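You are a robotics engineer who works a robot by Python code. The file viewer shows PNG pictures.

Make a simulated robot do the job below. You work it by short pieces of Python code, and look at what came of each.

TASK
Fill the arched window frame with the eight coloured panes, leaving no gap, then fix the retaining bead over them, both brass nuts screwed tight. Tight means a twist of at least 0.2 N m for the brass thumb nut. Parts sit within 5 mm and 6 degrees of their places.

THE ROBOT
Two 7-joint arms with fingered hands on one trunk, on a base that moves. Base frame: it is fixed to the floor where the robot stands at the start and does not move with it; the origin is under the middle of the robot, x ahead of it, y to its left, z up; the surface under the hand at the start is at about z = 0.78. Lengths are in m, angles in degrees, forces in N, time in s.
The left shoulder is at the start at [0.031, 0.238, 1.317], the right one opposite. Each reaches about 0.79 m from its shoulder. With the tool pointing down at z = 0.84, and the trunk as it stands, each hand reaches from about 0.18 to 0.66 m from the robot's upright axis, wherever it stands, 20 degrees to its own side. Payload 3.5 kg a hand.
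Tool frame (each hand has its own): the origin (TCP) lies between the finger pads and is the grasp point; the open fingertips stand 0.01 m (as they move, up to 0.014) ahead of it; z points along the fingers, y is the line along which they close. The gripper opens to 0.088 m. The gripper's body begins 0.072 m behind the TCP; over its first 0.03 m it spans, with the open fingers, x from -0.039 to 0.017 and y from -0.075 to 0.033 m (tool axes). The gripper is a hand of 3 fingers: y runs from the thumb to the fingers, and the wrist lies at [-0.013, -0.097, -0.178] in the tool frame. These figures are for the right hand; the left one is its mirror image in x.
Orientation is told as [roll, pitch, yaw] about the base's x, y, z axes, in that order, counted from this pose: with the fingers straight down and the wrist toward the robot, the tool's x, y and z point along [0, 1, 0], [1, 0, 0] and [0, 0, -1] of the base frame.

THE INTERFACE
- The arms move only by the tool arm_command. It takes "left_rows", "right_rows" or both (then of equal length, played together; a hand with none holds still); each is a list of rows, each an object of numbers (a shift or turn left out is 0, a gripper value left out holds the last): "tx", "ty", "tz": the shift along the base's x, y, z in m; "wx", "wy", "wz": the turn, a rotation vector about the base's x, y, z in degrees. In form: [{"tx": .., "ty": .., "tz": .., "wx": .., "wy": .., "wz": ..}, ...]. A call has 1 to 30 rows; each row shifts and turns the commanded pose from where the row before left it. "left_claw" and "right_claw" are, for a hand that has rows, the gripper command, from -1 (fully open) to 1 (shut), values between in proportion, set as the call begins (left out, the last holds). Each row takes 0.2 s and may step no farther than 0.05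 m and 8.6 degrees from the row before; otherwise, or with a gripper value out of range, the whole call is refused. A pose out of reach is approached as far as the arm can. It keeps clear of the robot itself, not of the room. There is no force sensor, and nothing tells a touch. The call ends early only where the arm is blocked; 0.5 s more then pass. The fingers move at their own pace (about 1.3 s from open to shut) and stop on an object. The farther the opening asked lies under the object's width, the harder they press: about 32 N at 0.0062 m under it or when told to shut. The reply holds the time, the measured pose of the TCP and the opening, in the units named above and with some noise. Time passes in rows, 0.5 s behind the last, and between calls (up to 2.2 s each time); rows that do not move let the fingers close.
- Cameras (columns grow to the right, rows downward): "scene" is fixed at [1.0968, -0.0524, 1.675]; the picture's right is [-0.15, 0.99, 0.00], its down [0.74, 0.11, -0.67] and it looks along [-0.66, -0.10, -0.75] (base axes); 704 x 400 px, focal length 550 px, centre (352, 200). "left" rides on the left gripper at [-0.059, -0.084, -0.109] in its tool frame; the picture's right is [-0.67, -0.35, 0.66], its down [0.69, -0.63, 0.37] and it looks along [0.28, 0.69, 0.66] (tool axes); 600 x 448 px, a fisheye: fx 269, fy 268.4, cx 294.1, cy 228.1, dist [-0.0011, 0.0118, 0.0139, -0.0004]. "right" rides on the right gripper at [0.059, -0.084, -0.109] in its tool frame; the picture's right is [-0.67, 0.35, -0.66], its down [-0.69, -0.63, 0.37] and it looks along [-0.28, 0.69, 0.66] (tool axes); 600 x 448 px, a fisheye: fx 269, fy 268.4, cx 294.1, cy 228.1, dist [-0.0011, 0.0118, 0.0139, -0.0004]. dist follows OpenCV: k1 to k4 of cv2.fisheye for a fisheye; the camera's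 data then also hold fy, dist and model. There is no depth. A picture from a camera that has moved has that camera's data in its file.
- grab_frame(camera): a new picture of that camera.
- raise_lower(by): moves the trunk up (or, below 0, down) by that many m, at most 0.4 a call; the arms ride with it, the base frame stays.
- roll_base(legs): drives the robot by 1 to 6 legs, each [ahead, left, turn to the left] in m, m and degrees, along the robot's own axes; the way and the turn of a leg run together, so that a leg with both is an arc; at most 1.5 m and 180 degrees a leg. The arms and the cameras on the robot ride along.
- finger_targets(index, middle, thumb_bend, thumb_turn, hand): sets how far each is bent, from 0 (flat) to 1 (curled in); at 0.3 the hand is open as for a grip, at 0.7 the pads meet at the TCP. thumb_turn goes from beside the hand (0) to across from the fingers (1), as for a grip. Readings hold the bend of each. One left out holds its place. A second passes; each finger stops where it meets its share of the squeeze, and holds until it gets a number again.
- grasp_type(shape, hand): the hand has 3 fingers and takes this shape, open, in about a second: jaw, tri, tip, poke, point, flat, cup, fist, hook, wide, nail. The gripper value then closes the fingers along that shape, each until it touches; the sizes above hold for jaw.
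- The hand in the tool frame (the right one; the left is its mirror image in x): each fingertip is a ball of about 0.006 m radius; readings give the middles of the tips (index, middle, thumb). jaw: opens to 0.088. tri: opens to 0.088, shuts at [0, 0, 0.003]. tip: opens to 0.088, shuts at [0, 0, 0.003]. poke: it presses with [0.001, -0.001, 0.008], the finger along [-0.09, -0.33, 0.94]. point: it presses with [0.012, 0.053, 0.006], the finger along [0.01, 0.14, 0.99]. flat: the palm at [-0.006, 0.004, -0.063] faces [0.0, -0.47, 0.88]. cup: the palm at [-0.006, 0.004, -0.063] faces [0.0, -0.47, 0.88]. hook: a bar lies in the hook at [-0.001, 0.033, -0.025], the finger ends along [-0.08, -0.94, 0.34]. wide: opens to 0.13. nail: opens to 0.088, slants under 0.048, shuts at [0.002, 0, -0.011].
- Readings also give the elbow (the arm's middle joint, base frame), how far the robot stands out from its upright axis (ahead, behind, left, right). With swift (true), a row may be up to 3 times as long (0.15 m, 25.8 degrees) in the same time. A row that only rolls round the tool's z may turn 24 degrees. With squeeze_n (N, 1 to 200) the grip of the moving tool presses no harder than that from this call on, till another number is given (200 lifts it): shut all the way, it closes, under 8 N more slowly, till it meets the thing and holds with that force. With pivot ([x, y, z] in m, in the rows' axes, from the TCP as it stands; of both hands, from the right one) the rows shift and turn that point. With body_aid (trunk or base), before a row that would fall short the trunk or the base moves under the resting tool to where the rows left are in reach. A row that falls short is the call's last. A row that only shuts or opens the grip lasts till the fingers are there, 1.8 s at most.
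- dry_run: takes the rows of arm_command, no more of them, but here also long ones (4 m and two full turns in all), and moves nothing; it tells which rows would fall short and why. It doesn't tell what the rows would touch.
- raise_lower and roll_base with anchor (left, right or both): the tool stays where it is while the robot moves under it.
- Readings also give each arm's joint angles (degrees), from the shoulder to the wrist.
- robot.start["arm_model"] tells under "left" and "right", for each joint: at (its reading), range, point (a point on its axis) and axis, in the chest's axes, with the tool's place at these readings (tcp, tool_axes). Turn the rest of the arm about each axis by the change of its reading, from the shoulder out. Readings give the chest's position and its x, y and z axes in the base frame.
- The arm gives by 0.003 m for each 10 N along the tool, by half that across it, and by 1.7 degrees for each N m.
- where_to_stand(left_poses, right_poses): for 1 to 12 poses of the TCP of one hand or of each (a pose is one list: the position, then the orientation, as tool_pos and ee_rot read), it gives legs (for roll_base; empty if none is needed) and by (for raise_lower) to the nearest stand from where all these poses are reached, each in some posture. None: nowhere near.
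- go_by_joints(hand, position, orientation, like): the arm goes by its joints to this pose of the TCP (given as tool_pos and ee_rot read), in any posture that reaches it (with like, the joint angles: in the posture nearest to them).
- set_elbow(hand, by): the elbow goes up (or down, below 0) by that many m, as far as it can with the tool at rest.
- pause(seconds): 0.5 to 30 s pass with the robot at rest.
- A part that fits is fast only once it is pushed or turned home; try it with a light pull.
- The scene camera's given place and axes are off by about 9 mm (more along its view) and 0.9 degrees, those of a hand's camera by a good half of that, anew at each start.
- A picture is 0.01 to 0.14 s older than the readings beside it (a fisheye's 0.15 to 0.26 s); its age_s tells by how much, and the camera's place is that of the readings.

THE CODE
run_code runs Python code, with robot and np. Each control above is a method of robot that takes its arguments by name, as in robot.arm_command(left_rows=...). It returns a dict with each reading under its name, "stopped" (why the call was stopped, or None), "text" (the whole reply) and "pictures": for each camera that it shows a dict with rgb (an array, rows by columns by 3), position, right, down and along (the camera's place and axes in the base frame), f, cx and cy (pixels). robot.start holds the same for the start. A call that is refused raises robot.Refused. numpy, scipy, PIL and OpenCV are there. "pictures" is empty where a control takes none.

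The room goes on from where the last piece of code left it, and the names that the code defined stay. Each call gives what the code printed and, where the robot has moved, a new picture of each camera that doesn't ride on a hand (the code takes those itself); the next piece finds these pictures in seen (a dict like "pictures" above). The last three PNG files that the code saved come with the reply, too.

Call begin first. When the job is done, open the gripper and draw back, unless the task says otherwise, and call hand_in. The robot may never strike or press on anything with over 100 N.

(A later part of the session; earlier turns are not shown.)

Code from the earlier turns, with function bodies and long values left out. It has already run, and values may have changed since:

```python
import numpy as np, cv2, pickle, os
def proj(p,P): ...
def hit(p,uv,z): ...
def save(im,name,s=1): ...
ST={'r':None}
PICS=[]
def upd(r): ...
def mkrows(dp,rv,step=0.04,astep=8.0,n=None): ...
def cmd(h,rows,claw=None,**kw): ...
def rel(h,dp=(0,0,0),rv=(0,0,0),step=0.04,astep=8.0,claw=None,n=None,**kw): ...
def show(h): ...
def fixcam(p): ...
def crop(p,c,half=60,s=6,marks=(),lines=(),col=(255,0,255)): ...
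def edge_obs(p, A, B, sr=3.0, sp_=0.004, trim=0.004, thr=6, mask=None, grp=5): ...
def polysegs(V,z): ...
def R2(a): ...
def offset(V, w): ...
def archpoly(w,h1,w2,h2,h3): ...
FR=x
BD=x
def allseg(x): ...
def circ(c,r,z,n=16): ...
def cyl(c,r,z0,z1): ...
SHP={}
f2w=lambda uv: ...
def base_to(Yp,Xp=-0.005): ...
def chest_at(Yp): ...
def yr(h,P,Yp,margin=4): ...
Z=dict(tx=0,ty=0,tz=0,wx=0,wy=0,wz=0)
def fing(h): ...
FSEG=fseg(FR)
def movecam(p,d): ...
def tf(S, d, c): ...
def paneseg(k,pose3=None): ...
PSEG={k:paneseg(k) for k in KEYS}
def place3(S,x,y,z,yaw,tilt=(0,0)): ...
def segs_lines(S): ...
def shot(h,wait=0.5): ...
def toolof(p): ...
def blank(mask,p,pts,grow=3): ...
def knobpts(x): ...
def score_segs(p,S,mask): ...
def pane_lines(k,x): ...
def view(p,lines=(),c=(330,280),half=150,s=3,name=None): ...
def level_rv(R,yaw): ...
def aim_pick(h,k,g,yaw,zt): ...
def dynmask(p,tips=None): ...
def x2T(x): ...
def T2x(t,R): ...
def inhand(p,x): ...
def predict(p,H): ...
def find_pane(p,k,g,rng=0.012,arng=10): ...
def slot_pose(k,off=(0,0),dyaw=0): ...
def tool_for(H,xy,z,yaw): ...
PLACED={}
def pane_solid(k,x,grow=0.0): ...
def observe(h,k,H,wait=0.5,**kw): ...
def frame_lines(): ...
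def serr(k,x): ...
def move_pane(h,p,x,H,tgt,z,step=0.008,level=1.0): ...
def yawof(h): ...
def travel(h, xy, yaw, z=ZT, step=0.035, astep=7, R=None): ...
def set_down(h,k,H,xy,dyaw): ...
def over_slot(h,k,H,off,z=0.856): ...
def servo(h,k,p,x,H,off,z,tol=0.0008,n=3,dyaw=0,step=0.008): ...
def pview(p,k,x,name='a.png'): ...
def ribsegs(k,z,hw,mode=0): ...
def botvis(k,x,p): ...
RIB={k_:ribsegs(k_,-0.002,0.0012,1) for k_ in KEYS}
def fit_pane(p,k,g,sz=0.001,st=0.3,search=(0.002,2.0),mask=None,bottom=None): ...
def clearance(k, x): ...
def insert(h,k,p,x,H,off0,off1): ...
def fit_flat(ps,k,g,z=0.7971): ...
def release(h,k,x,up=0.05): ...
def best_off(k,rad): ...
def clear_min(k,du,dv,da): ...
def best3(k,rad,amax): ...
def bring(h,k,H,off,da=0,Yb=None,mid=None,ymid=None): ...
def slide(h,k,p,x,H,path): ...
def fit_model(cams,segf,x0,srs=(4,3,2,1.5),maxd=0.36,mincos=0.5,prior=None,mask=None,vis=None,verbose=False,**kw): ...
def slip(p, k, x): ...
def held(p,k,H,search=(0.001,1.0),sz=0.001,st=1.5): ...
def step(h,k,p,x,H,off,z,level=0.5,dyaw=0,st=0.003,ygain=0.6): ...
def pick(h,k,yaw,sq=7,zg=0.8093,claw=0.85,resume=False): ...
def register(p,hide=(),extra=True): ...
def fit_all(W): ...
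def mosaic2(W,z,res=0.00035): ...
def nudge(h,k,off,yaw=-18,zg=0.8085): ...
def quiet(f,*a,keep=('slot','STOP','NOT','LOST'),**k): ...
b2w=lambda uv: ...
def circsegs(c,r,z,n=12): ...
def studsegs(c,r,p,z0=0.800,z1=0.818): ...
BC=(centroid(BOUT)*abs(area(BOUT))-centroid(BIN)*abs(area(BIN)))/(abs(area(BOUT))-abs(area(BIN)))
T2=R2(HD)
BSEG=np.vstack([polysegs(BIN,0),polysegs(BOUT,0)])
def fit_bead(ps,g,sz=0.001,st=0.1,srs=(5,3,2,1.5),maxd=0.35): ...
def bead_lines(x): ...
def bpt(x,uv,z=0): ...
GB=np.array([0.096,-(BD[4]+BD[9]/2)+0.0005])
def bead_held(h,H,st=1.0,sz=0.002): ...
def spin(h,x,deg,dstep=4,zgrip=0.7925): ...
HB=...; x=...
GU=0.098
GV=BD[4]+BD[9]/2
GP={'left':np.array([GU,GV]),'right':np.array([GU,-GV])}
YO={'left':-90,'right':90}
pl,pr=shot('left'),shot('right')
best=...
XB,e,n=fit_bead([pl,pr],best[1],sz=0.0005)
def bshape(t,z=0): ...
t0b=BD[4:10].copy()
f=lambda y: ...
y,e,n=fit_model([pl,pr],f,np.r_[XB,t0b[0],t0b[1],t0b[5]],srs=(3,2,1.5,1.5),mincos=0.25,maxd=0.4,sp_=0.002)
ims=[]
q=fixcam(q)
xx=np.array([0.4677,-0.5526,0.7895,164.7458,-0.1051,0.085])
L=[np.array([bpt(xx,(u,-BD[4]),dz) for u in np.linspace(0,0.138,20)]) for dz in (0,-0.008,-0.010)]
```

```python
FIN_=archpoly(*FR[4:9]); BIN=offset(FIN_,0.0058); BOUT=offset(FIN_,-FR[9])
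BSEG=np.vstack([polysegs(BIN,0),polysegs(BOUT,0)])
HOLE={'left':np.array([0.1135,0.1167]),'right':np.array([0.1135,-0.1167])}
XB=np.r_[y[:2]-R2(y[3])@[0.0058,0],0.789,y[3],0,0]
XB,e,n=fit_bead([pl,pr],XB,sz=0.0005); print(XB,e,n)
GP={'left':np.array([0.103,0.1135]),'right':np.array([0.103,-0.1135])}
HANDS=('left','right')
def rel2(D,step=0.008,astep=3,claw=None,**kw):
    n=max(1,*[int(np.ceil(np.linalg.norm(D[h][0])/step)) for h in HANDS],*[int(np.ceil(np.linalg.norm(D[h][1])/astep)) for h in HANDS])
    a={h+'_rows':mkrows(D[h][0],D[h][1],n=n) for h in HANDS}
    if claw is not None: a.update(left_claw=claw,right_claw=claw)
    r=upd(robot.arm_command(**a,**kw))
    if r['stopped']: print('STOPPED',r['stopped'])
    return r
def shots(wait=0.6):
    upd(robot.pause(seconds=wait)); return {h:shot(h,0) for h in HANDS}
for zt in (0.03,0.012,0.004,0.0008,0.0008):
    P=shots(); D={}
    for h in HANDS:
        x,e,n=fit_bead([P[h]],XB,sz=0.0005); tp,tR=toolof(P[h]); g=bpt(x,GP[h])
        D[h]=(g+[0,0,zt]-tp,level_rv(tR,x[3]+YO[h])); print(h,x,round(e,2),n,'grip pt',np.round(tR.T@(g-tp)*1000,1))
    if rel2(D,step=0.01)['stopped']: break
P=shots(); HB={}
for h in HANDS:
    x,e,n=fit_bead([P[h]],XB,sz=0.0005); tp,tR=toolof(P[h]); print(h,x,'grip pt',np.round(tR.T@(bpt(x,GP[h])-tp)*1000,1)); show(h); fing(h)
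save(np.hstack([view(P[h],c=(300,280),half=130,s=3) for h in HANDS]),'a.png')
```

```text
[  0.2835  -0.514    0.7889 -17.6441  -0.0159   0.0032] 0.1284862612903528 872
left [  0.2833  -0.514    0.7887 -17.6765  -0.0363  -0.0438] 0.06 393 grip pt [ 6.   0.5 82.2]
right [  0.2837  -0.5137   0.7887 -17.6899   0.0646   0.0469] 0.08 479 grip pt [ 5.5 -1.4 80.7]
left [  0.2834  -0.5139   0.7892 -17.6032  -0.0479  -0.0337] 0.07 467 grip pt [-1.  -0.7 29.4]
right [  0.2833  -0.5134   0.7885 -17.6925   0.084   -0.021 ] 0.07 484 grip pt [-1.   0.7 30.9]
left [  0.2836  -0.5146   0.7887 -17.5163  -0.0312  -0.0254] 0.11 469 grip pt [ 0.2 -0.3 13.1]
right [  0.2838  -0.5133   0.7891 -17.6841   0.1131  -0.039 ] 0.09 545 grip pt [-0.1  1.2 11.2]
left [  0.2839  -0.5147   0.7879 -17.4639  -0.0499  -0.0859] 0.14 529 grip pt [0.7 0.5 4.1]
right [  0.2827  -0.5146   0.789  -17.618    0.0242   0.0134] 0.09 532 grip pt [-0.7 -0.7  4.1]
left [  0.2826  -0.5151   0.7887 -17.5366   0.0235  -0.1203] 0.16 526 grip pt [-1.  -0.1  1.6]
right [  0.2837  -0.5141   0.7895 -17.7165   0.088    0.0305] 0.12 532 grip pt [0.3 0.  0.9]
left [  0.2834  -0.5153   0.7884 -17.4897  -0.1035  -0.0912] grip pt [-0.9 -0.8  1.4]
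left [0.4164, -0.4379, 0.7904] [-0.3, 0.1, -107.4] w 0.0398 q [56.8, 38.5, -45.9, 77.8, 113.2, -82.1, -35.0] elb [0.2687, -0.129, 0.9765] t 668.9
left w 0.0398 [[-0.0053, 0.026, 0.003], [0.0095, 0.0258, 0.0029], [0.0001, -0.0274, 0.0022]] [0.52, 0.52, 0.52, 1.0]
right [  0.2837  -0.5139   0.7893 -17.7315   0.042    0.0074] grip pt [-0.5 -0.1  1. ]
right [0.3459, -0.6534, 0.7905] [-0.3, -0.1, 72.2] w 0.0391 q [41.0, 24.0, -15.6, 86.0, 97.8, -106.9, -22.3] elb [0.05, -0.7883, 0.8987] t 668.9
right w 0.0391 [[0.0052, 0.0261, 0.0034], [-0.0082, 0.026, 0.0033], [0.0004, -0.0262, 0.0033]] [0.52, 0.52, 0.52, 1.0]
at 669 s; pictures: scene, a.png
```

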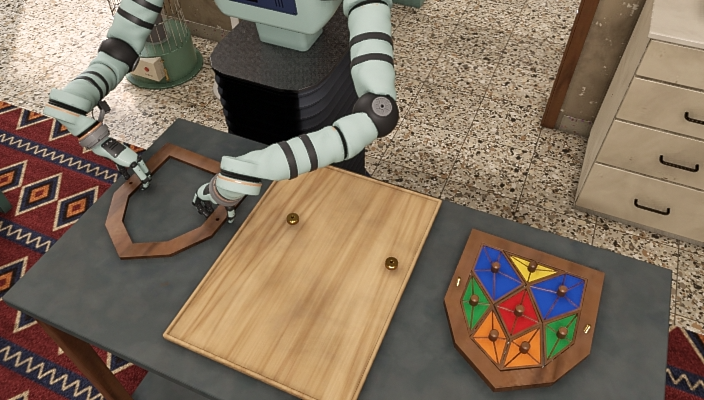

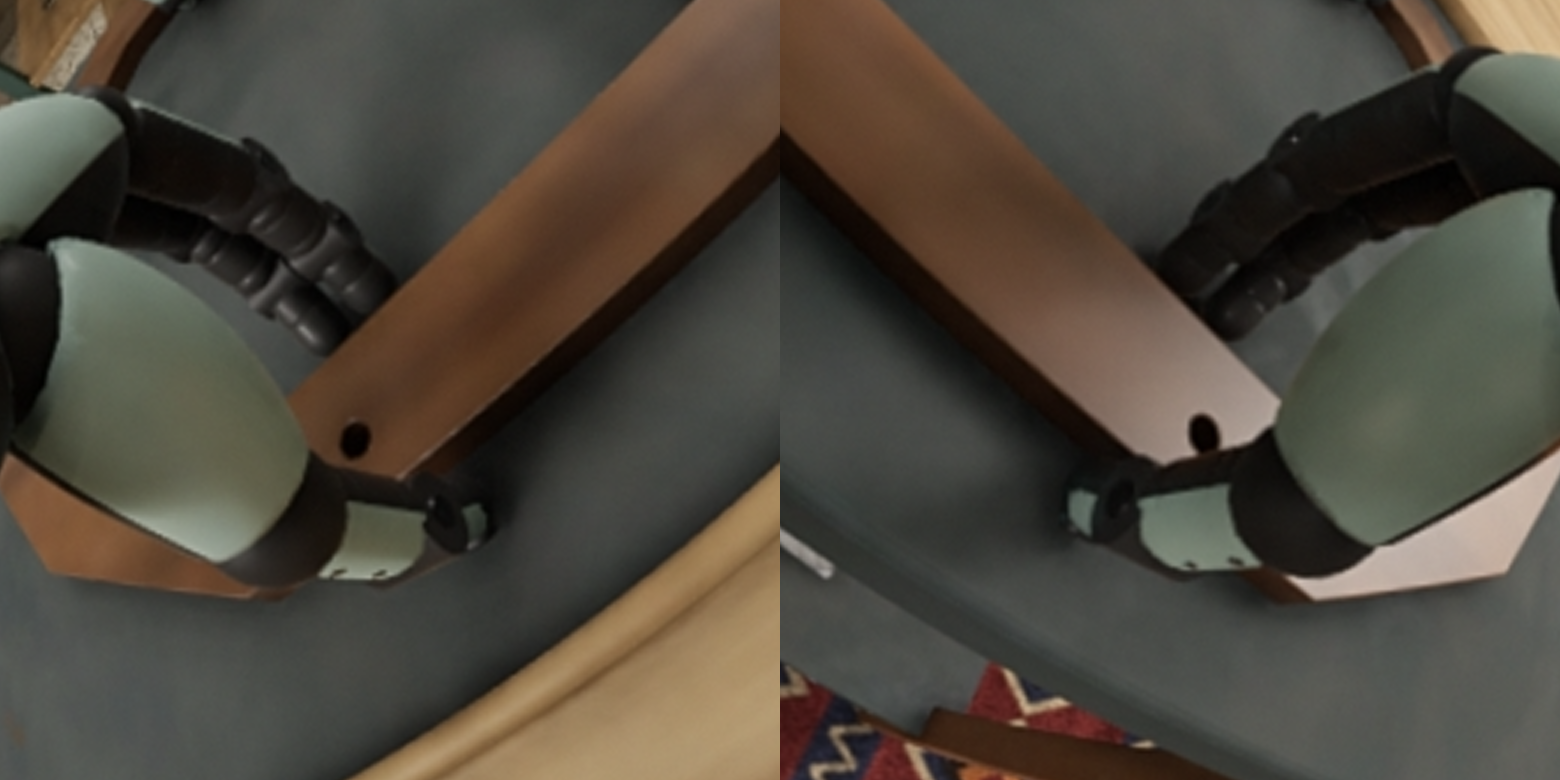

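```python
rel2({'left':([0,0,-0.0009],[0,0,0]),'right':([0,0,-0.0006],[0,0,0])})
rel2({h:([0,0,0],[0,0,0]) for h in HANDS},claw=1,squeeze_n=15)
def hole_px(p,P0):
    uv=proj(p,P0); x0,y0=np.round(uv).astype(int); a=p['rgb'][y0-11:y0+12,x0-11:x0+12].astype(float).sum(-1)
    lo=np.percentile(a,4); hi=np.median(a); w=np.clip((hi-a)/(hi-lo+1e-6),0,1)
    n,lab=cv2.connectedComponents((w>0.55).astype(np.uint8)); 
    if n<2: return None
    yy,xx=np.mgrid[-11:12,-11:12]; cand=[(np.hypot(xx[lab==i].mean(),yy[lab==i].mean()),i) for i in range(1,n) if (lab==i).sum()>25]
    if not cand: return None
    m=cv2.dilate((lab==min(cand)[1]).astype(np.uint8),np.ones((3,3),np.uint8))>0; w=np.clip((w-0.2)/0.6,0,1)*m
    return np.array([x0+(w*xx).sum()/w.sum(),y0+(w*yy).sum()/w.sum()]),m.sum()
def beads(P,HB,st=1.0,sz=0.001,verbose=True):
    X={}
    for h in HANDS:
        p=P[h]; x,e,n=fit_bead([p],predict(p,HB[h]),sz=sz,st=st,srs=(4,3,2,1.5)); tp,tR=toolof(p); X[h]=x
        hp=hole_px(p,bpt(x,HOLE[h])); 
        dh=np.round((hit(p,hp[0],bpt(x,HOLE[h])[2])-bpt(x,HOLE[h]))[:2]@R2(x[3])*1000,2) if hp else None
        if verbose: print(h,x,'e %.2f'%e,'grip pt',np.round(tR.T@(bpt(x,GP[h])-tp)*1000,1),'hole res',dh,hp[1] if hp else 0,'w',ST['r'][h+'_gripper_width'])
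    return X
P=shots(); HB={h:inhand(P[h],XB) for h in HANDS}; X=beads(P,HB,st=0.2); HB={h:inhand(P[h],X[h]) for h in HANDS}; HB0=dict(HB)
rel2({h:([0,0,0.006],[0,0,0]) for h in HANDS},step=0.0015); P=shots(); X=beads(P,HB); HB={h:inhand(P[h],X[h]) for h in HANDS}
if min(bpt(X[h],GP[h])[2] for h in HANDS)>0.792:
    P=shots(3); X=beads(P,HB); HB={h:inhand(P[h],X[h]) for h in HANDS}
for h in HANDS: fing(h)
save(np.hstack([view(P[h],bead_lines(X[h]),c=(300,280),half=130,s=3) for h in HANDS]),'a.png')
```

```text
left [  0.2839  -0.5134   0.7883 -17.633   -0.1193  -0.0595] e 0.15 grip pt [-0.4 -0.4  2. ] hole res [ 0.81 -0.06] 119 w 0.0278
right [  0.2834  -0.5132   0.7884 -17.6814   0.1664   0.0188] e 0.10 grip pt [0.1 0.2 1.1] hole res [ 1.91 -2.08] 281 w 0.0281
left [  0.2834  -0.5137   0.7913 -17.1486  -0.705   -0.3765] e 0.12 grip pt [-0.9 -0.3  1.6] hole res [ 0.59 -0.42] 97 w 0.0265
right [  0.285   -0.5135   0.792  -17.3584  -0.5112  -0.1877] e 0.09 grip pt [ 0.5 -0.4  0.8] hole res [ 1.7  -2.64] 290 w 0.0268
left w 0.0265 [[-0.0046, 0.0201, 0.0038], [0.0091, 0.0215, 0.0033], [0.0, -0.0203, 0.0027]] [0.57, 0.57, 0.6, 1.0]
right w 0.0268 [[0.006, 0.0192, 0.0035], [-0.0094, 0.0197, 0.0037], [-0.0003, -0.0201, 0.0018]] [0.59, 0.58, 0.57, 1.0]
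at 673 s; pictures: scene, a.png
```

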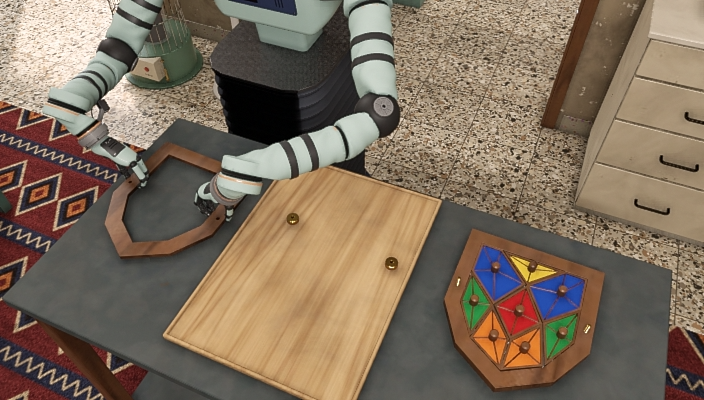

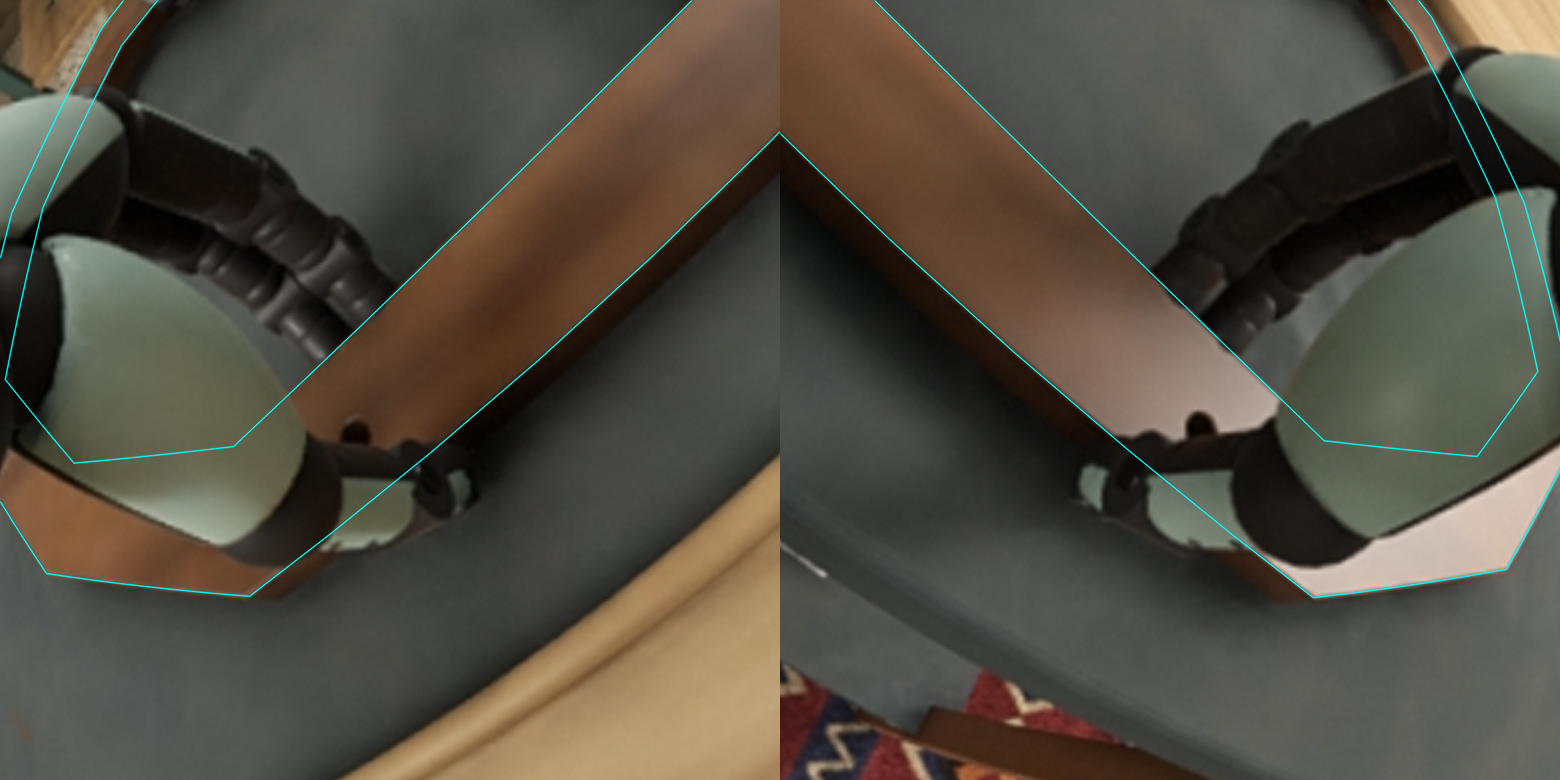

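```python
for q in PICS[-10:-4]:
    q=fixcam(q); h=q['hand']; q['mask']=dynmask(q,np.array([[-0.0053,0.026,0.003],[0.0095,0.0258,0.0029],[0,-0.0274,0.0022]])*[1 if h=='left' else -1,1,1])
    x,e,n=fit_bead([q],XB,sz=0.001,st=0.3); c=bpt(x,HOLE[h])
    yy,e2,n2=fit_model([q],lambda y:circsegs(y[:2],y[2],c[2],16),[c[0],c[1],0.0033],srs=(2,1.5,1.2),mask=np.full((448,600),255,np.uint8),trim=0.0001,grp=1,mincos=0.3)
    print(h,np.round((yy[:2]-x[:2])@R2(x[3])*1000,2),round(yy[2]*1000,2),round(e2,2),n2)
def beads(P,HB,st=1.0,sz=0.001,verbose=True):
    X={}
    for h in HANDS:
        p=P[h]; x,e,n=fit_bead([p],predict(p,HB[h]),sz=sz,st=st,srs=(4,3,2,1.5)); tp,tR=toolof(p); X[h]=x
        if verbose: print(h,x,'e %.2f'%e,'grip pt',np.round(tR.T@(bpt(x,GP[h])-tp)*1000,1),'w',ST['r'][h+'_gripper_width'])
    return X,{h:inhand(P[h],X[h]) for h in HANDS}
rel2({h:([0,0,0.010],[0,0,0]) for h in HANDS},step=0.002); P=shots(); X,HB=beads(P,HB)
P=shots(6); X,HB=beads(P,HB)
for h in HANDS: fing(h)
```

```text
left [114.7  116.71] 3.47 0.19 32
right [ 114.27 -116.8 ] 3.64 0.11 30
left [114.73 116.86] 3.54 0.09 32
right [ 114.25 -116.89] 3.72 0.12 32
left [114.83 116.98] 3.51 0.19 32
right [ 114.15 -116.86] 3.74 0.14 30
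left [  0.2837  -0.515    0.8013 -17.4811  -0.6408  -0.3062] e 0.13 grip pt [-1.  -0.5  1.5] w 0.0265
right [  0.2832  -0.5143   0.8021 -17.6145  -0.4668  -0.2027] e 0.10 grip pt [ 0.4 -0.5  0.8] w 0.0269
left [  0.2841  -0.5148   0.8014 -17.5991  -0.5939  -0.1604] e 0.13 grip pt [-0.4 -0.5  1.6] w 0.0259
right [  0.2836  -0.5141   0.8022 -17.7337  -0.4476  -0.0481] e 0.11 grip pt [ 0.3 -0.4  0.9] w 0.0266
left w 0.0259 [[-0.0046, 0.0201, 0.0038], [0.0098, 0.021, 0.0026], [0.0013, -0.0192, 0.0031]] [0.57, 0.56, 0.6, 1.0]
right w 0.0266 [[0.0051, 0.0191, 0.0035], [-0.0094, 0.0197, 0.0037], [-0.0003, -0.0201, 0.0018]] [0.58, 0.58, 0.57, 1.0]
at 681 s; pictures: scene
```

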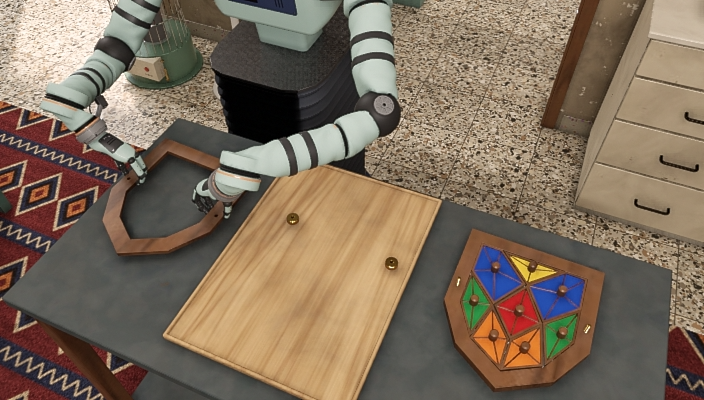

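```python
HOLE={'left':np.array([0.1145,0.1168]),'right':np.array([0.1145,-0.1168])}
rel2({h:([0,0,0.048],[0,0,0]) for h in HANDS},step=0.006); P=shots(); X,HB=beads(P,HB)
def okgrip(): return all(ST['r'][h+'_gripper_width']>0.022 for h in HANDS)
if okgrip():
    base_to(-0.10,-0.018); P=shots(); X,HB=beads(P,HB)
if okgrip():
    base_to(0.305,-0.018); P=shots(); X,HB=beads(P,HB)
for h in HANDS: show(h)
save(np.hstack([view(P[h],bead_lines(X[h])+frame_lines(),c=(300,230),half=220,s=2) for h in HANDS]),'a.png')
```

```text
left [  0.2841  -0.5148   0.8503 -17.2853  -0.5663   0.0453] e 0.16 grip pt [-0.6 -0.2  2.2] w 0.0258
right [  0.2843  -0.5142   0.8512 -17.4785  -0.3232   0.1827] e 0.08 grip pt [ 0.3 -0.5  0.9] w 0.0262
base [-0.0387, -0.0842, -14.4] table frame [-0.0167 -0.0911]
left [  0.3601  -0.1937   0.8501 -17.0504  -0.5596   0.1612] e 0.17 grip pt [-1.  -0.4  2.2] w 0.0258
right [  0.362   -0.1936   0.8509 -17.3608  -0.3548   0.4181] e 0.13 grip pt [-0.2 -1.   0.7] w 0.0263
base [0.0519, 0.2915, -13.9] table frame [-0.0217  0.2953]
left [  0.4565   0.1932   0.8506 -16.7167  -0.5121   0.1471] e 0.15 grip pt [-0.4 -0.5  1.9] w 0.0258
right [  0.4569   0.1941   0.8514 -16.9052  -0.202    0.2536] e 0.11 grip pt [ 0.1 -0.6  1.1] w 0.0263
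left [0.588, 0.2727, 0.8512] [-0.3, -0.3, -107.0] w 0.0258 q [61.4, 42.8, -45.3, 83.5, 118.5, -86.1, -27.5] elb [0.4523, 0.5871, 1.0081] t 689.8
right [0.5223, 0.056, 0.8527] [-0.4, 0.0, 72.7] w 0.0263 q [46.2, 28.4, -16.4, 90.9, 105.9, -112.1, -11.9] elb [0.2425, -0.1016, 0.9217] t 689.8
at 690 s; pictures: scene, a.png
```

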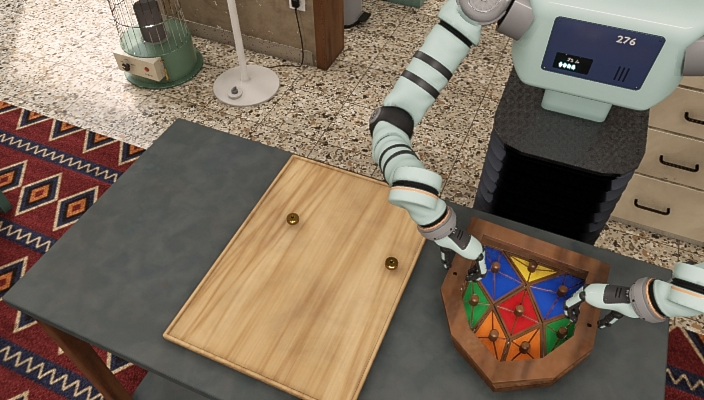

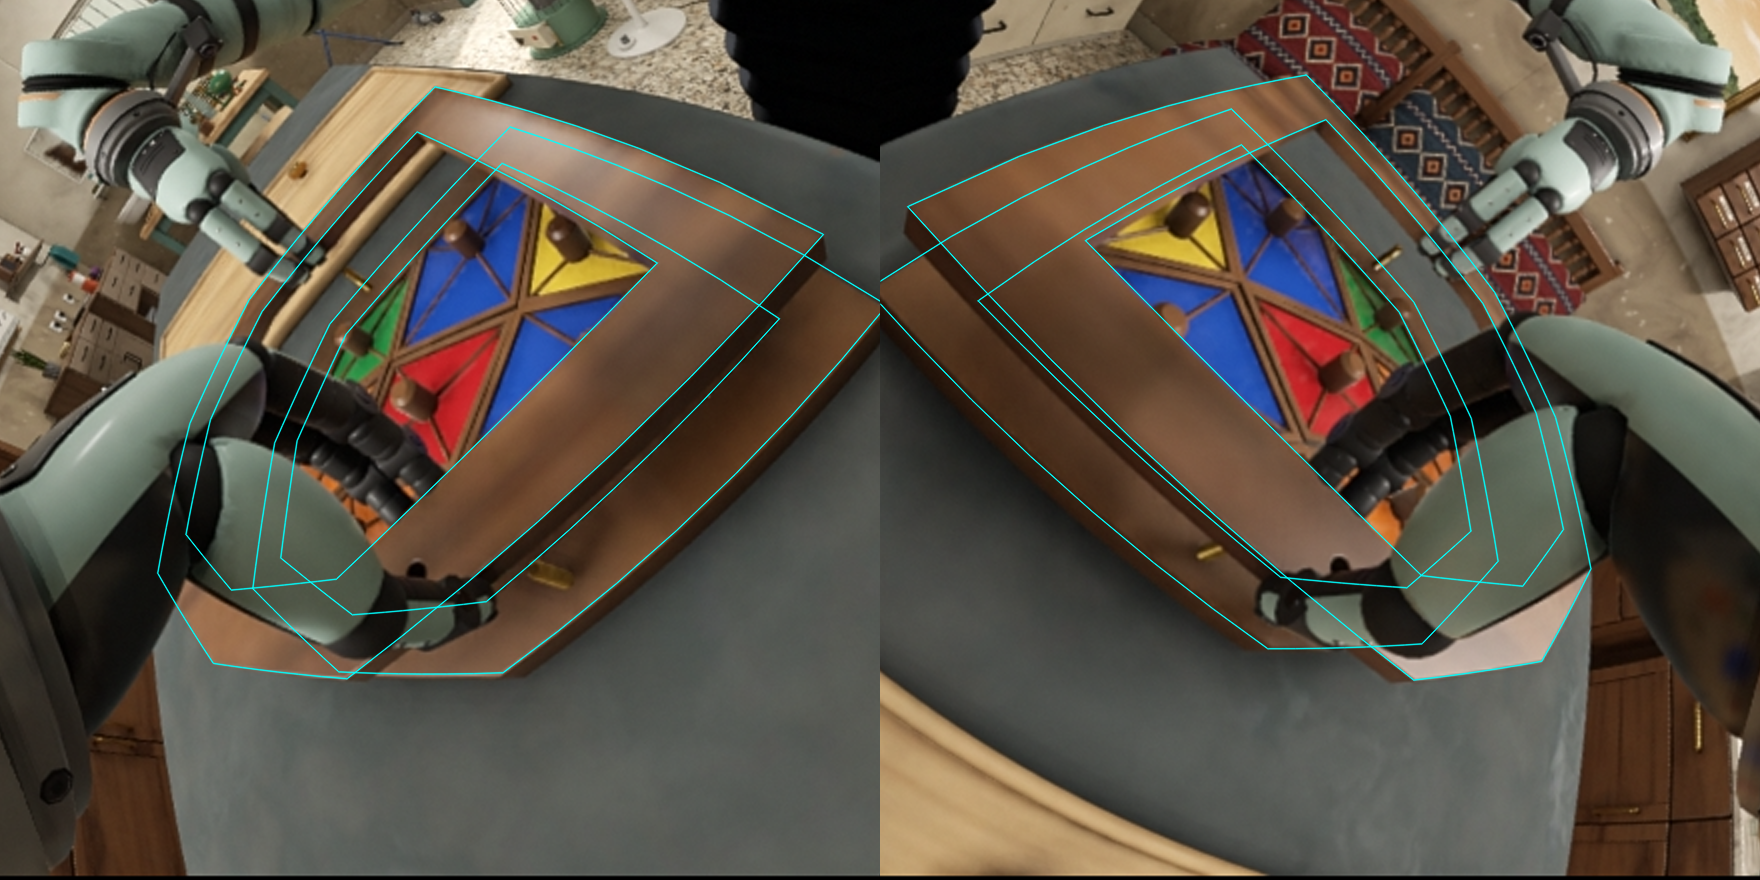

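```python
def dense(V,n=10): return np.vstack([a+np.linspace(0,1,n,endpoint=False)[:,None]*(b-a) for a,b in zip(V,np.roll(V,-1,0))])
def ringmask(p,x,grow=3):
    z=np.zeros((448,600),np.uint8); t,R=x2T(x)
    I,O=dense(BIN),dense(BOUT)
    W=lambda V,dz:proj(p,np.c_[V,np.full(len(V),dz)]@R.T+t)
    a,b,c,d=W(I,0),W(O,0),W(I,-0.008),W(O,-0.008)
    for i in range(len(I)):
        j=(i+1)%len(I); cv2.fillConvexPoly(z,cv2.convexHull(np.round([a[i],a[j],b[i],b[j],c[i],c[j],d[i],d[j]]).astype(np.int32)),255)
    return cv2.dilate(z,np.ones((2*grow+1,)*2,np.uint8))
def otherhand(p,q):
    tp,tR=toolof(q); pts=np.array([[sx*0.02,y_,z_] for sx in (-1,1) for y_,z_ in ((-0.03,0.01),(0.03,0.01),(-0.06,-0.06),(0.05,-0.06))])@tR.T+tp
    return pts
STUDW={h:f2w(HOLE[h]) for h in HANDS}
def frame_feats():
    S=[FSEG[7:]]
    for kk,xx in PLACED.items():
        n_=len(SHP[kk]); S.append(place3(np.vstack([PSEG[kk][n_:],RIB[kk]]),*xx[:4]))
    return np.vstack(S)
def collect(p,S,mask,sr,wt=1.0,sp_=0.002,trim=0.003,maxd=0.33):
    o=[]
    for j,(A,B) in enumerate(S):
        if np.linalg.norm((A+B)/2-p['position'])>maxd: continue
        t,u,n,g=edge_obs(p,A,B,sr,mask=mask,sp_=sp_,trim=min(trim,np.linalg.norm(B-A)/4)); o.append((np.full(len(t),j),t,u,n,wt*np.minimum(g/30,1)))
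    return [np.concatenate(a) for a in zip(*o)]
def joint(P,x0,srs=(4,3,2,1.5,1.5),verbose=True):
    y=np.r_[x0,np.zeros(12)]; FS=frame_feats(); nF=7
    cam=lambda y,i,h:movecam(P[h],y[6+6*i:12+6*i])
    for sr in srs:
        O=[]
        for i,h in enumerate(HANDS):
            p=cam(y,i,h); m=blank(P[h]['mask'],p,otherhand(p,P[HANDS[1-i]]),2)
            mb=m.copy()
            for hh in HANDS: mb=blank(mb,p,np.vstack(cyl(STUDW[hh],0.003,0.797,0.821)),1) if y[2]<0.825 else mb
            ob=collect(p,place3(BSEG,*y[:4],y[4:6]),mb,sr)
            mf=m.copy(); mf[ringmask(p,y[:6],2)>0]=0
            for kk,xx in PLACED.items(): mf=blank(mf,p,knobpts(xx),2)
            of=collect(p,FS,mf,sr); of[4]=of[4]*np.where(of[0]<nF,1.0,0.3)
            O.append((ob,of))
        def f(y):
            r=[]; SB=place3(BSEG,*y[:4],y[4:6])
            for i,h in enumerate(HANDS):
                p=cam(y,i,h)
                for S,(si,t,u,n,w) in zip((SB,FS),O[i]): r.append(((proj(p,S[si,0]+t[:,None]*(S[si,1]-S[si,0]))-u)*n).sum(1)*np.sqrt(w))
            return np.concatenate(r)
        pf=lambda y:y[6:]/np.tile([0.0007]*3+[0.001]*3,2)*0.7
        for it in range(4):
            r=f(y); r2=pf(y); w=1/np.sqrt(1+(r/(max(0.4,sr/4)*(2 if it==0 else 1)))**2)
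            J=np.stack([np.r_[(f(y+d)-r)*w,pf(y+d)-r2]/1e-6 for d in np.eye(18)*1e-6],1); sc=np.linalg.norm(J,axis=0)
            y=y-np.linalg.lstsq(J/sc,np.r_[r*w,r2],rcond=None)[0]/sc
    Q={h:cam(y,i,h) for i,h in enumerate(HANDS)}; x=y[:6]
    if verbose:
        print('joint e %.2f'%np.median(np.abs(f(y))),'n',[(len(a[0]),len(b[0]),int((b[0]<7).sum())) for a,b in O],'cam corr',np.round(y[6:9]*1000,1),np.round(y[12:15]*1000,1),'tilt',np.round(x[4:],2))
        for h in HANDS:
            tp,tR=toolof(Q[h]); hp=bpt(x,HOLE[h])
            print('  ',h,'hole-stud u,v',np.round((hp[:2]-STUDW[h])@R2(FR[2])*1000,2),'top z %.4f'%hp[2],'grip pt',np.round(tR.T@(bpt(x,GP[h])-tp)*1000,1),'w',ST['r'][h+'_gripper_width'])
    return Q,x
def bead_obs(HB):
    P=shots(); xs=[predict(P[h],HB[h]) for h in HANDS]; Q,x=joint(P,np.mean(xs,0)); return Q,x,{h:inhand(Q[h],x) for h in HANDS}
def bead_move(Q,x,zs,off=((0,0),(0,0)),step=0.004,pitch=0,relax=0.5,gain=1.0):
    # hole targets: zs=(left,right) top heights
    T={h:np.r_[STUDW[h]+R2(FR[2])@np.array(off[i]),zs[i]] for i,h in enumerate(HANDS)}
    D={}; tilt_u=(bpt(x,(0.2,0))[2]-bpt(x,(0,0))[2])/0.2
    a0=bpt(x,HOLE['left'])-bpt(x,HOLE['right']); a1=T['left']-T['right']; a0/=np.linalg.norm(a0); a1/=np.linalg.norm(a1)
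    rv=np.degrees(np.cross(a0,a1))+a1*(np.degrees(tilt_u)-pitch)*0.7
    gy={h:(toolof(Q[h])[1].T@(bpt(x,GP[h])-toolof(Q[h])[0]))[1] for h in HANDS}; stress=(gy['left']+gy['right'])/2+0.0004
    for h in HANDS:
        tp,tR=toolof(Q[h]); hp=bpt(x,HOLE[h])
        d=(T[h]-hp)*[gain,gain,1]+np.cross(np.radians(rv),tp-hp)+relax*stress*tR[:,1]
        D[h]=(d,rv); print('   move',h,np.round(d*1000,1),np.round(rv,2))
    return rel2(D,step=step)
def bview(Q,x,name='a.png',half=110,s=4,lines=True):
    ims=[]
    for h in HANDS:
        L=(bead_lines(x)+segs_lines(FSEG[7:])+cyl(STUDW[h],0.003,0.797,0.821)+cyl(bpt(x,HOLE[h]),0.0035,bpt(x,HOLE[h])[2],bpt(x,HOLE[h])[2])) if lines else []
        ims.append(view(Q[h],L,c=proj(Q[h],bpt(x,HOLE[h]))+[25 if h=='left' else -25,-10],half=half,s=s))
    save(np.hstack(ims),name)
Q,x=joint(P,np.mean([X[h] for h in HANDS],0)); HB={h:inhand(Q[h],x) for h in HANDS}
bead_move(Q,x,(0.842,0.842)); Q,x,HB=bead_obs(HB)
bead_move(Q,x,(0.834,0.834)); Q,x,HB=bead_obs(HB); bview(Q,x)
```

```text
joint e 0.19 n [(419, 711, 127), (427, 677, 104)] cam corr [-1.  -0.5 -0.6] [-0.8 -0.8 -0.9] tilt [-0.37  0.33]
   left hole-stud u,v [20.93 -7.41] top z 0.8491 grip pt [ 0.1 -0.6  1.6] w 0.0258
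   right hole-stud u,v [17.09 -7.38] top z 0.8509 grip pt [-0.1 -0.7  0.8] w 0.0263
   move left [-18.1  12.8  -7.1] [ 0.39 -0.26  0.94]
   move right [-14.6  11.5  -8.9] [ 0.39 -0.26  0.94]
joint e 0.18 n [(419, 718, 111), (424, 760, 111)] cam corr [-1.  -0.9  0.2] [-1.2 -1.5 -1.2] tilt [-0.21  0.24]
   left hole-stud u,v [-0.65 -0.33] top z 0.8415 grip pt [ 0.1 -0.7  1.5] w 0.0259
   right hole-stud u,v [-0.95 -0.33] top z 0.8426 grip pt [-0.2 -0.7  0.8] w 0.0256
   move left [ 0.8  0.3 -7.5] [ 0.22 -0.19  0.07]
   move right [ 1.  -0.1 -8.6] [ 0.22 -0.19  0.07]
joint e 0.17 n [(420, 765, 102), (423, 768, 103)] cam corr [-0.9 -1.  -0.1] [-1.7 -0.7 -0. ] tilt [ 0.19 -0.42]
   left hole-stud u,v [-0.09  0.42] top z 0.8341 grip pt [-0.2 -0.6  1.4] w 0.0262
   right hole-stud u,v [-1.05  0.42] top z 0.8329 grip pt [-0.3 -0.6  0.9] w 0.0257
at 694 s; pictures: scene, a.png
```

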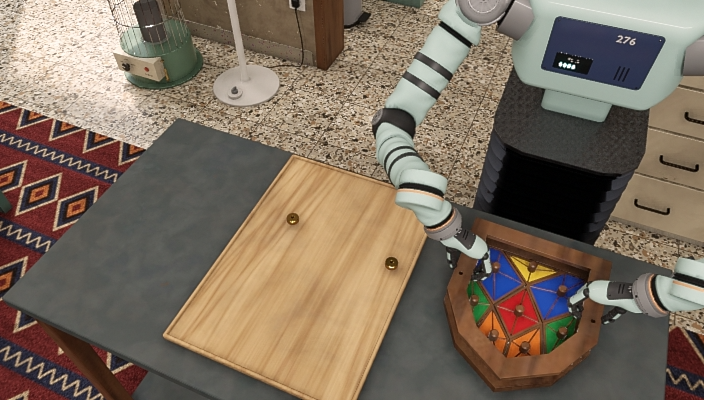

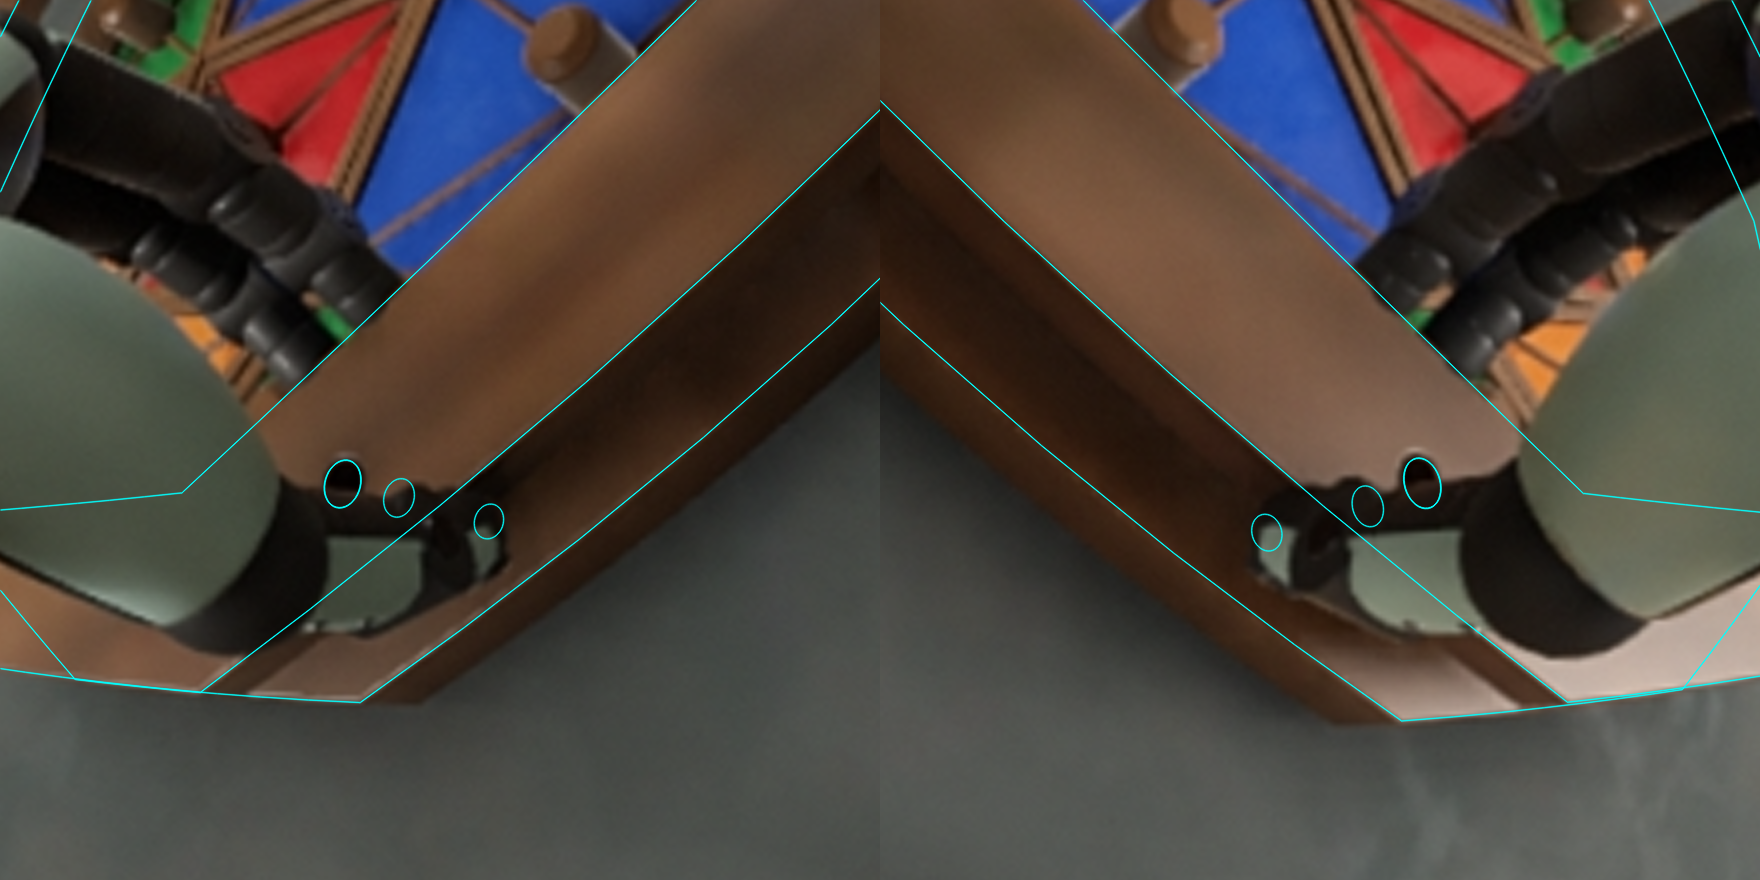

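```python
bead_move(Q,x,(0.8315,0.8315)); Q,x,HB=bead_obs(HB)
def farview(Q,x,name='b.png'):
    ims=[]
    for i,h in enumerate(HANDS):
        o=HANDS[1-i]; q=Q[h]; L=cyl(STUDW[o],0.003,0.797,0.821)
        a=crop(q,proj(q,[*STUDW[o],0.812]),30,10,lines=L,col=(0,255,255)); b=crop(q,proj(q,[*STUDW[o],0.812]),30,10); ims.append(np.vstack([a,b]))
    save((255*(np.hstack(ims)/255)**0.75).astype(np.uint8),name)
farview(Q,x)
```

```text
move left [ 0.  -0.4 -2.5] [-0.22  0.32  0.23]
   move right [ 0.8 -0.8 -1.4] [-0.22  0.32  0.23]
joint e 0.17 n [(420, 763, 98), (426, 781, 98)] cam corr [-1.1 -0.8  0.3] [-1.4 -1.  -0.3] tilt [-0.19 -0.3 ]
   left hole-stud u,v [-0.1   0.17] top z 0.8317 grip pt [-0.4 -0.6  1.5] w 0.0262
   right hole-stud u,v [0.47 0.17] top z 0.8322 grip pt [-0.3 -0.6  1. ] w 0.0257
at 695 s; pictures: scene, b.png
```

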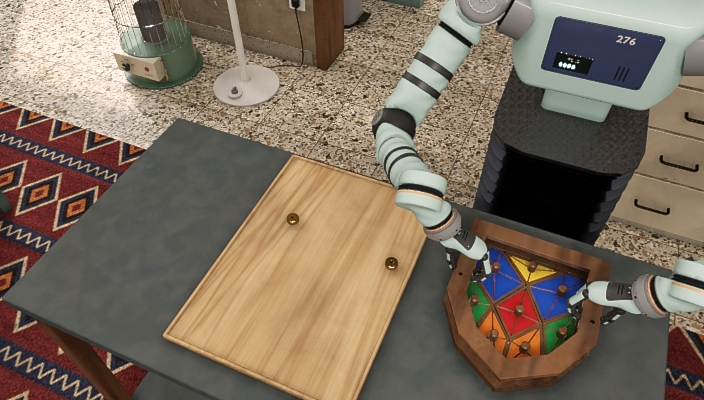

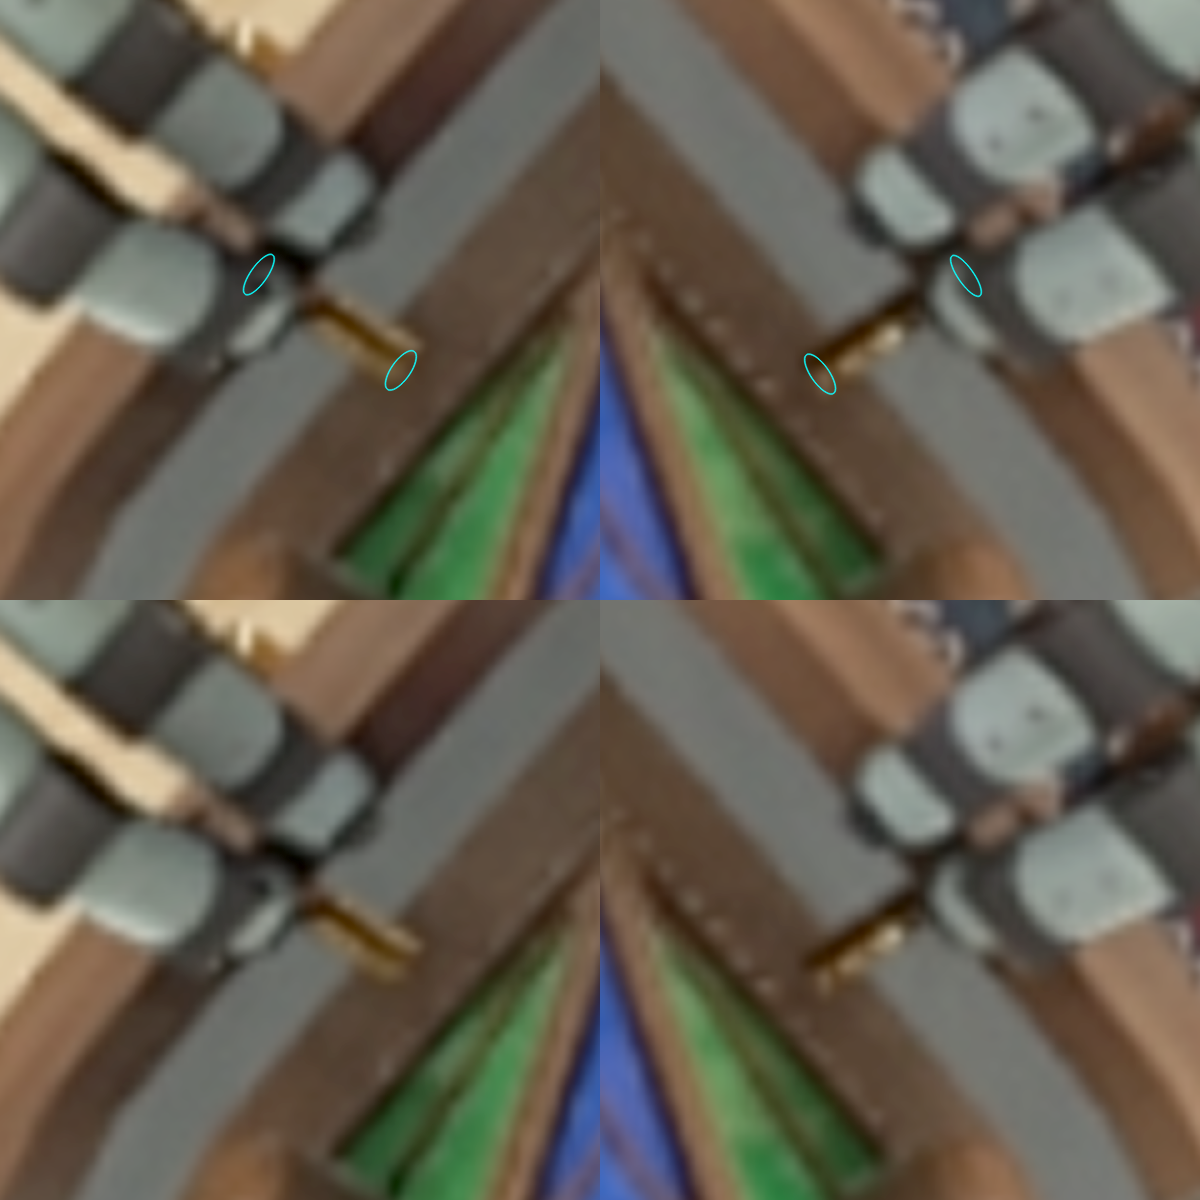

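```python
OFF=((-0.0002,0),(-0.0002,0))
for z in (0.8295,0.827):
    bead_move(Q,x,(z,z),OFF,step=0.001,gain=0.7); Q,x,HB=bead_obs(HB)
    if max(bpt(x,HOLE[h])[2] for h in HANDS)>z+0.0018: print('resting?'); break
bview(Q,x,lines=False,half=70,s=6)
```

```text
move left [-0.1  0.  -2.2] [ 0.17  0.2  -0.14]
   move right [-0.5 -0.1 -2.6] [ 0.17  0.2  -0.14]
joint e 0.16 n [(420, 805, 100), (425, 785, 90)] cam corr [-1.5 -1.  -0.6] [-1.4 -1.5  0.1] tilt [ 0.15 -0.18]
   left hole-stud u,v [-0.6   0.06] top z 0.8296 grip pt [-0.3 -0.   1.6] w 0.0257
   right hole-stud u,v [0.97 0.07] top z 0.8288 grip pt [-0.4 -0.2  1. ] w 0.0253
   move left [ 0.2 -0.2 -2.6] [-0.16  0.14 -0.38]
   move right [-0.7  0.4 -1.8] [-0.16  0.14 -0.38]
joint e 0.15 n [(418, 811, 93), (424, 810, 89)] cam corr [-0.7 -0.   0.3] [-0.7 -0.7 -0.5] tilt [0.23 0.12]
   left hole-stud u,v [ 1.08 -0.1 ] top z 0.8274 grip pt [-0.  -0.2  1.6] w 0.0257
   right hole-stud u,v [ 0.27 -0.1 ] top z 0.8266 grip pt [-0.4 -0.4  1. ] w 0.0253
at 698 s; pictures: scene, a.png
```

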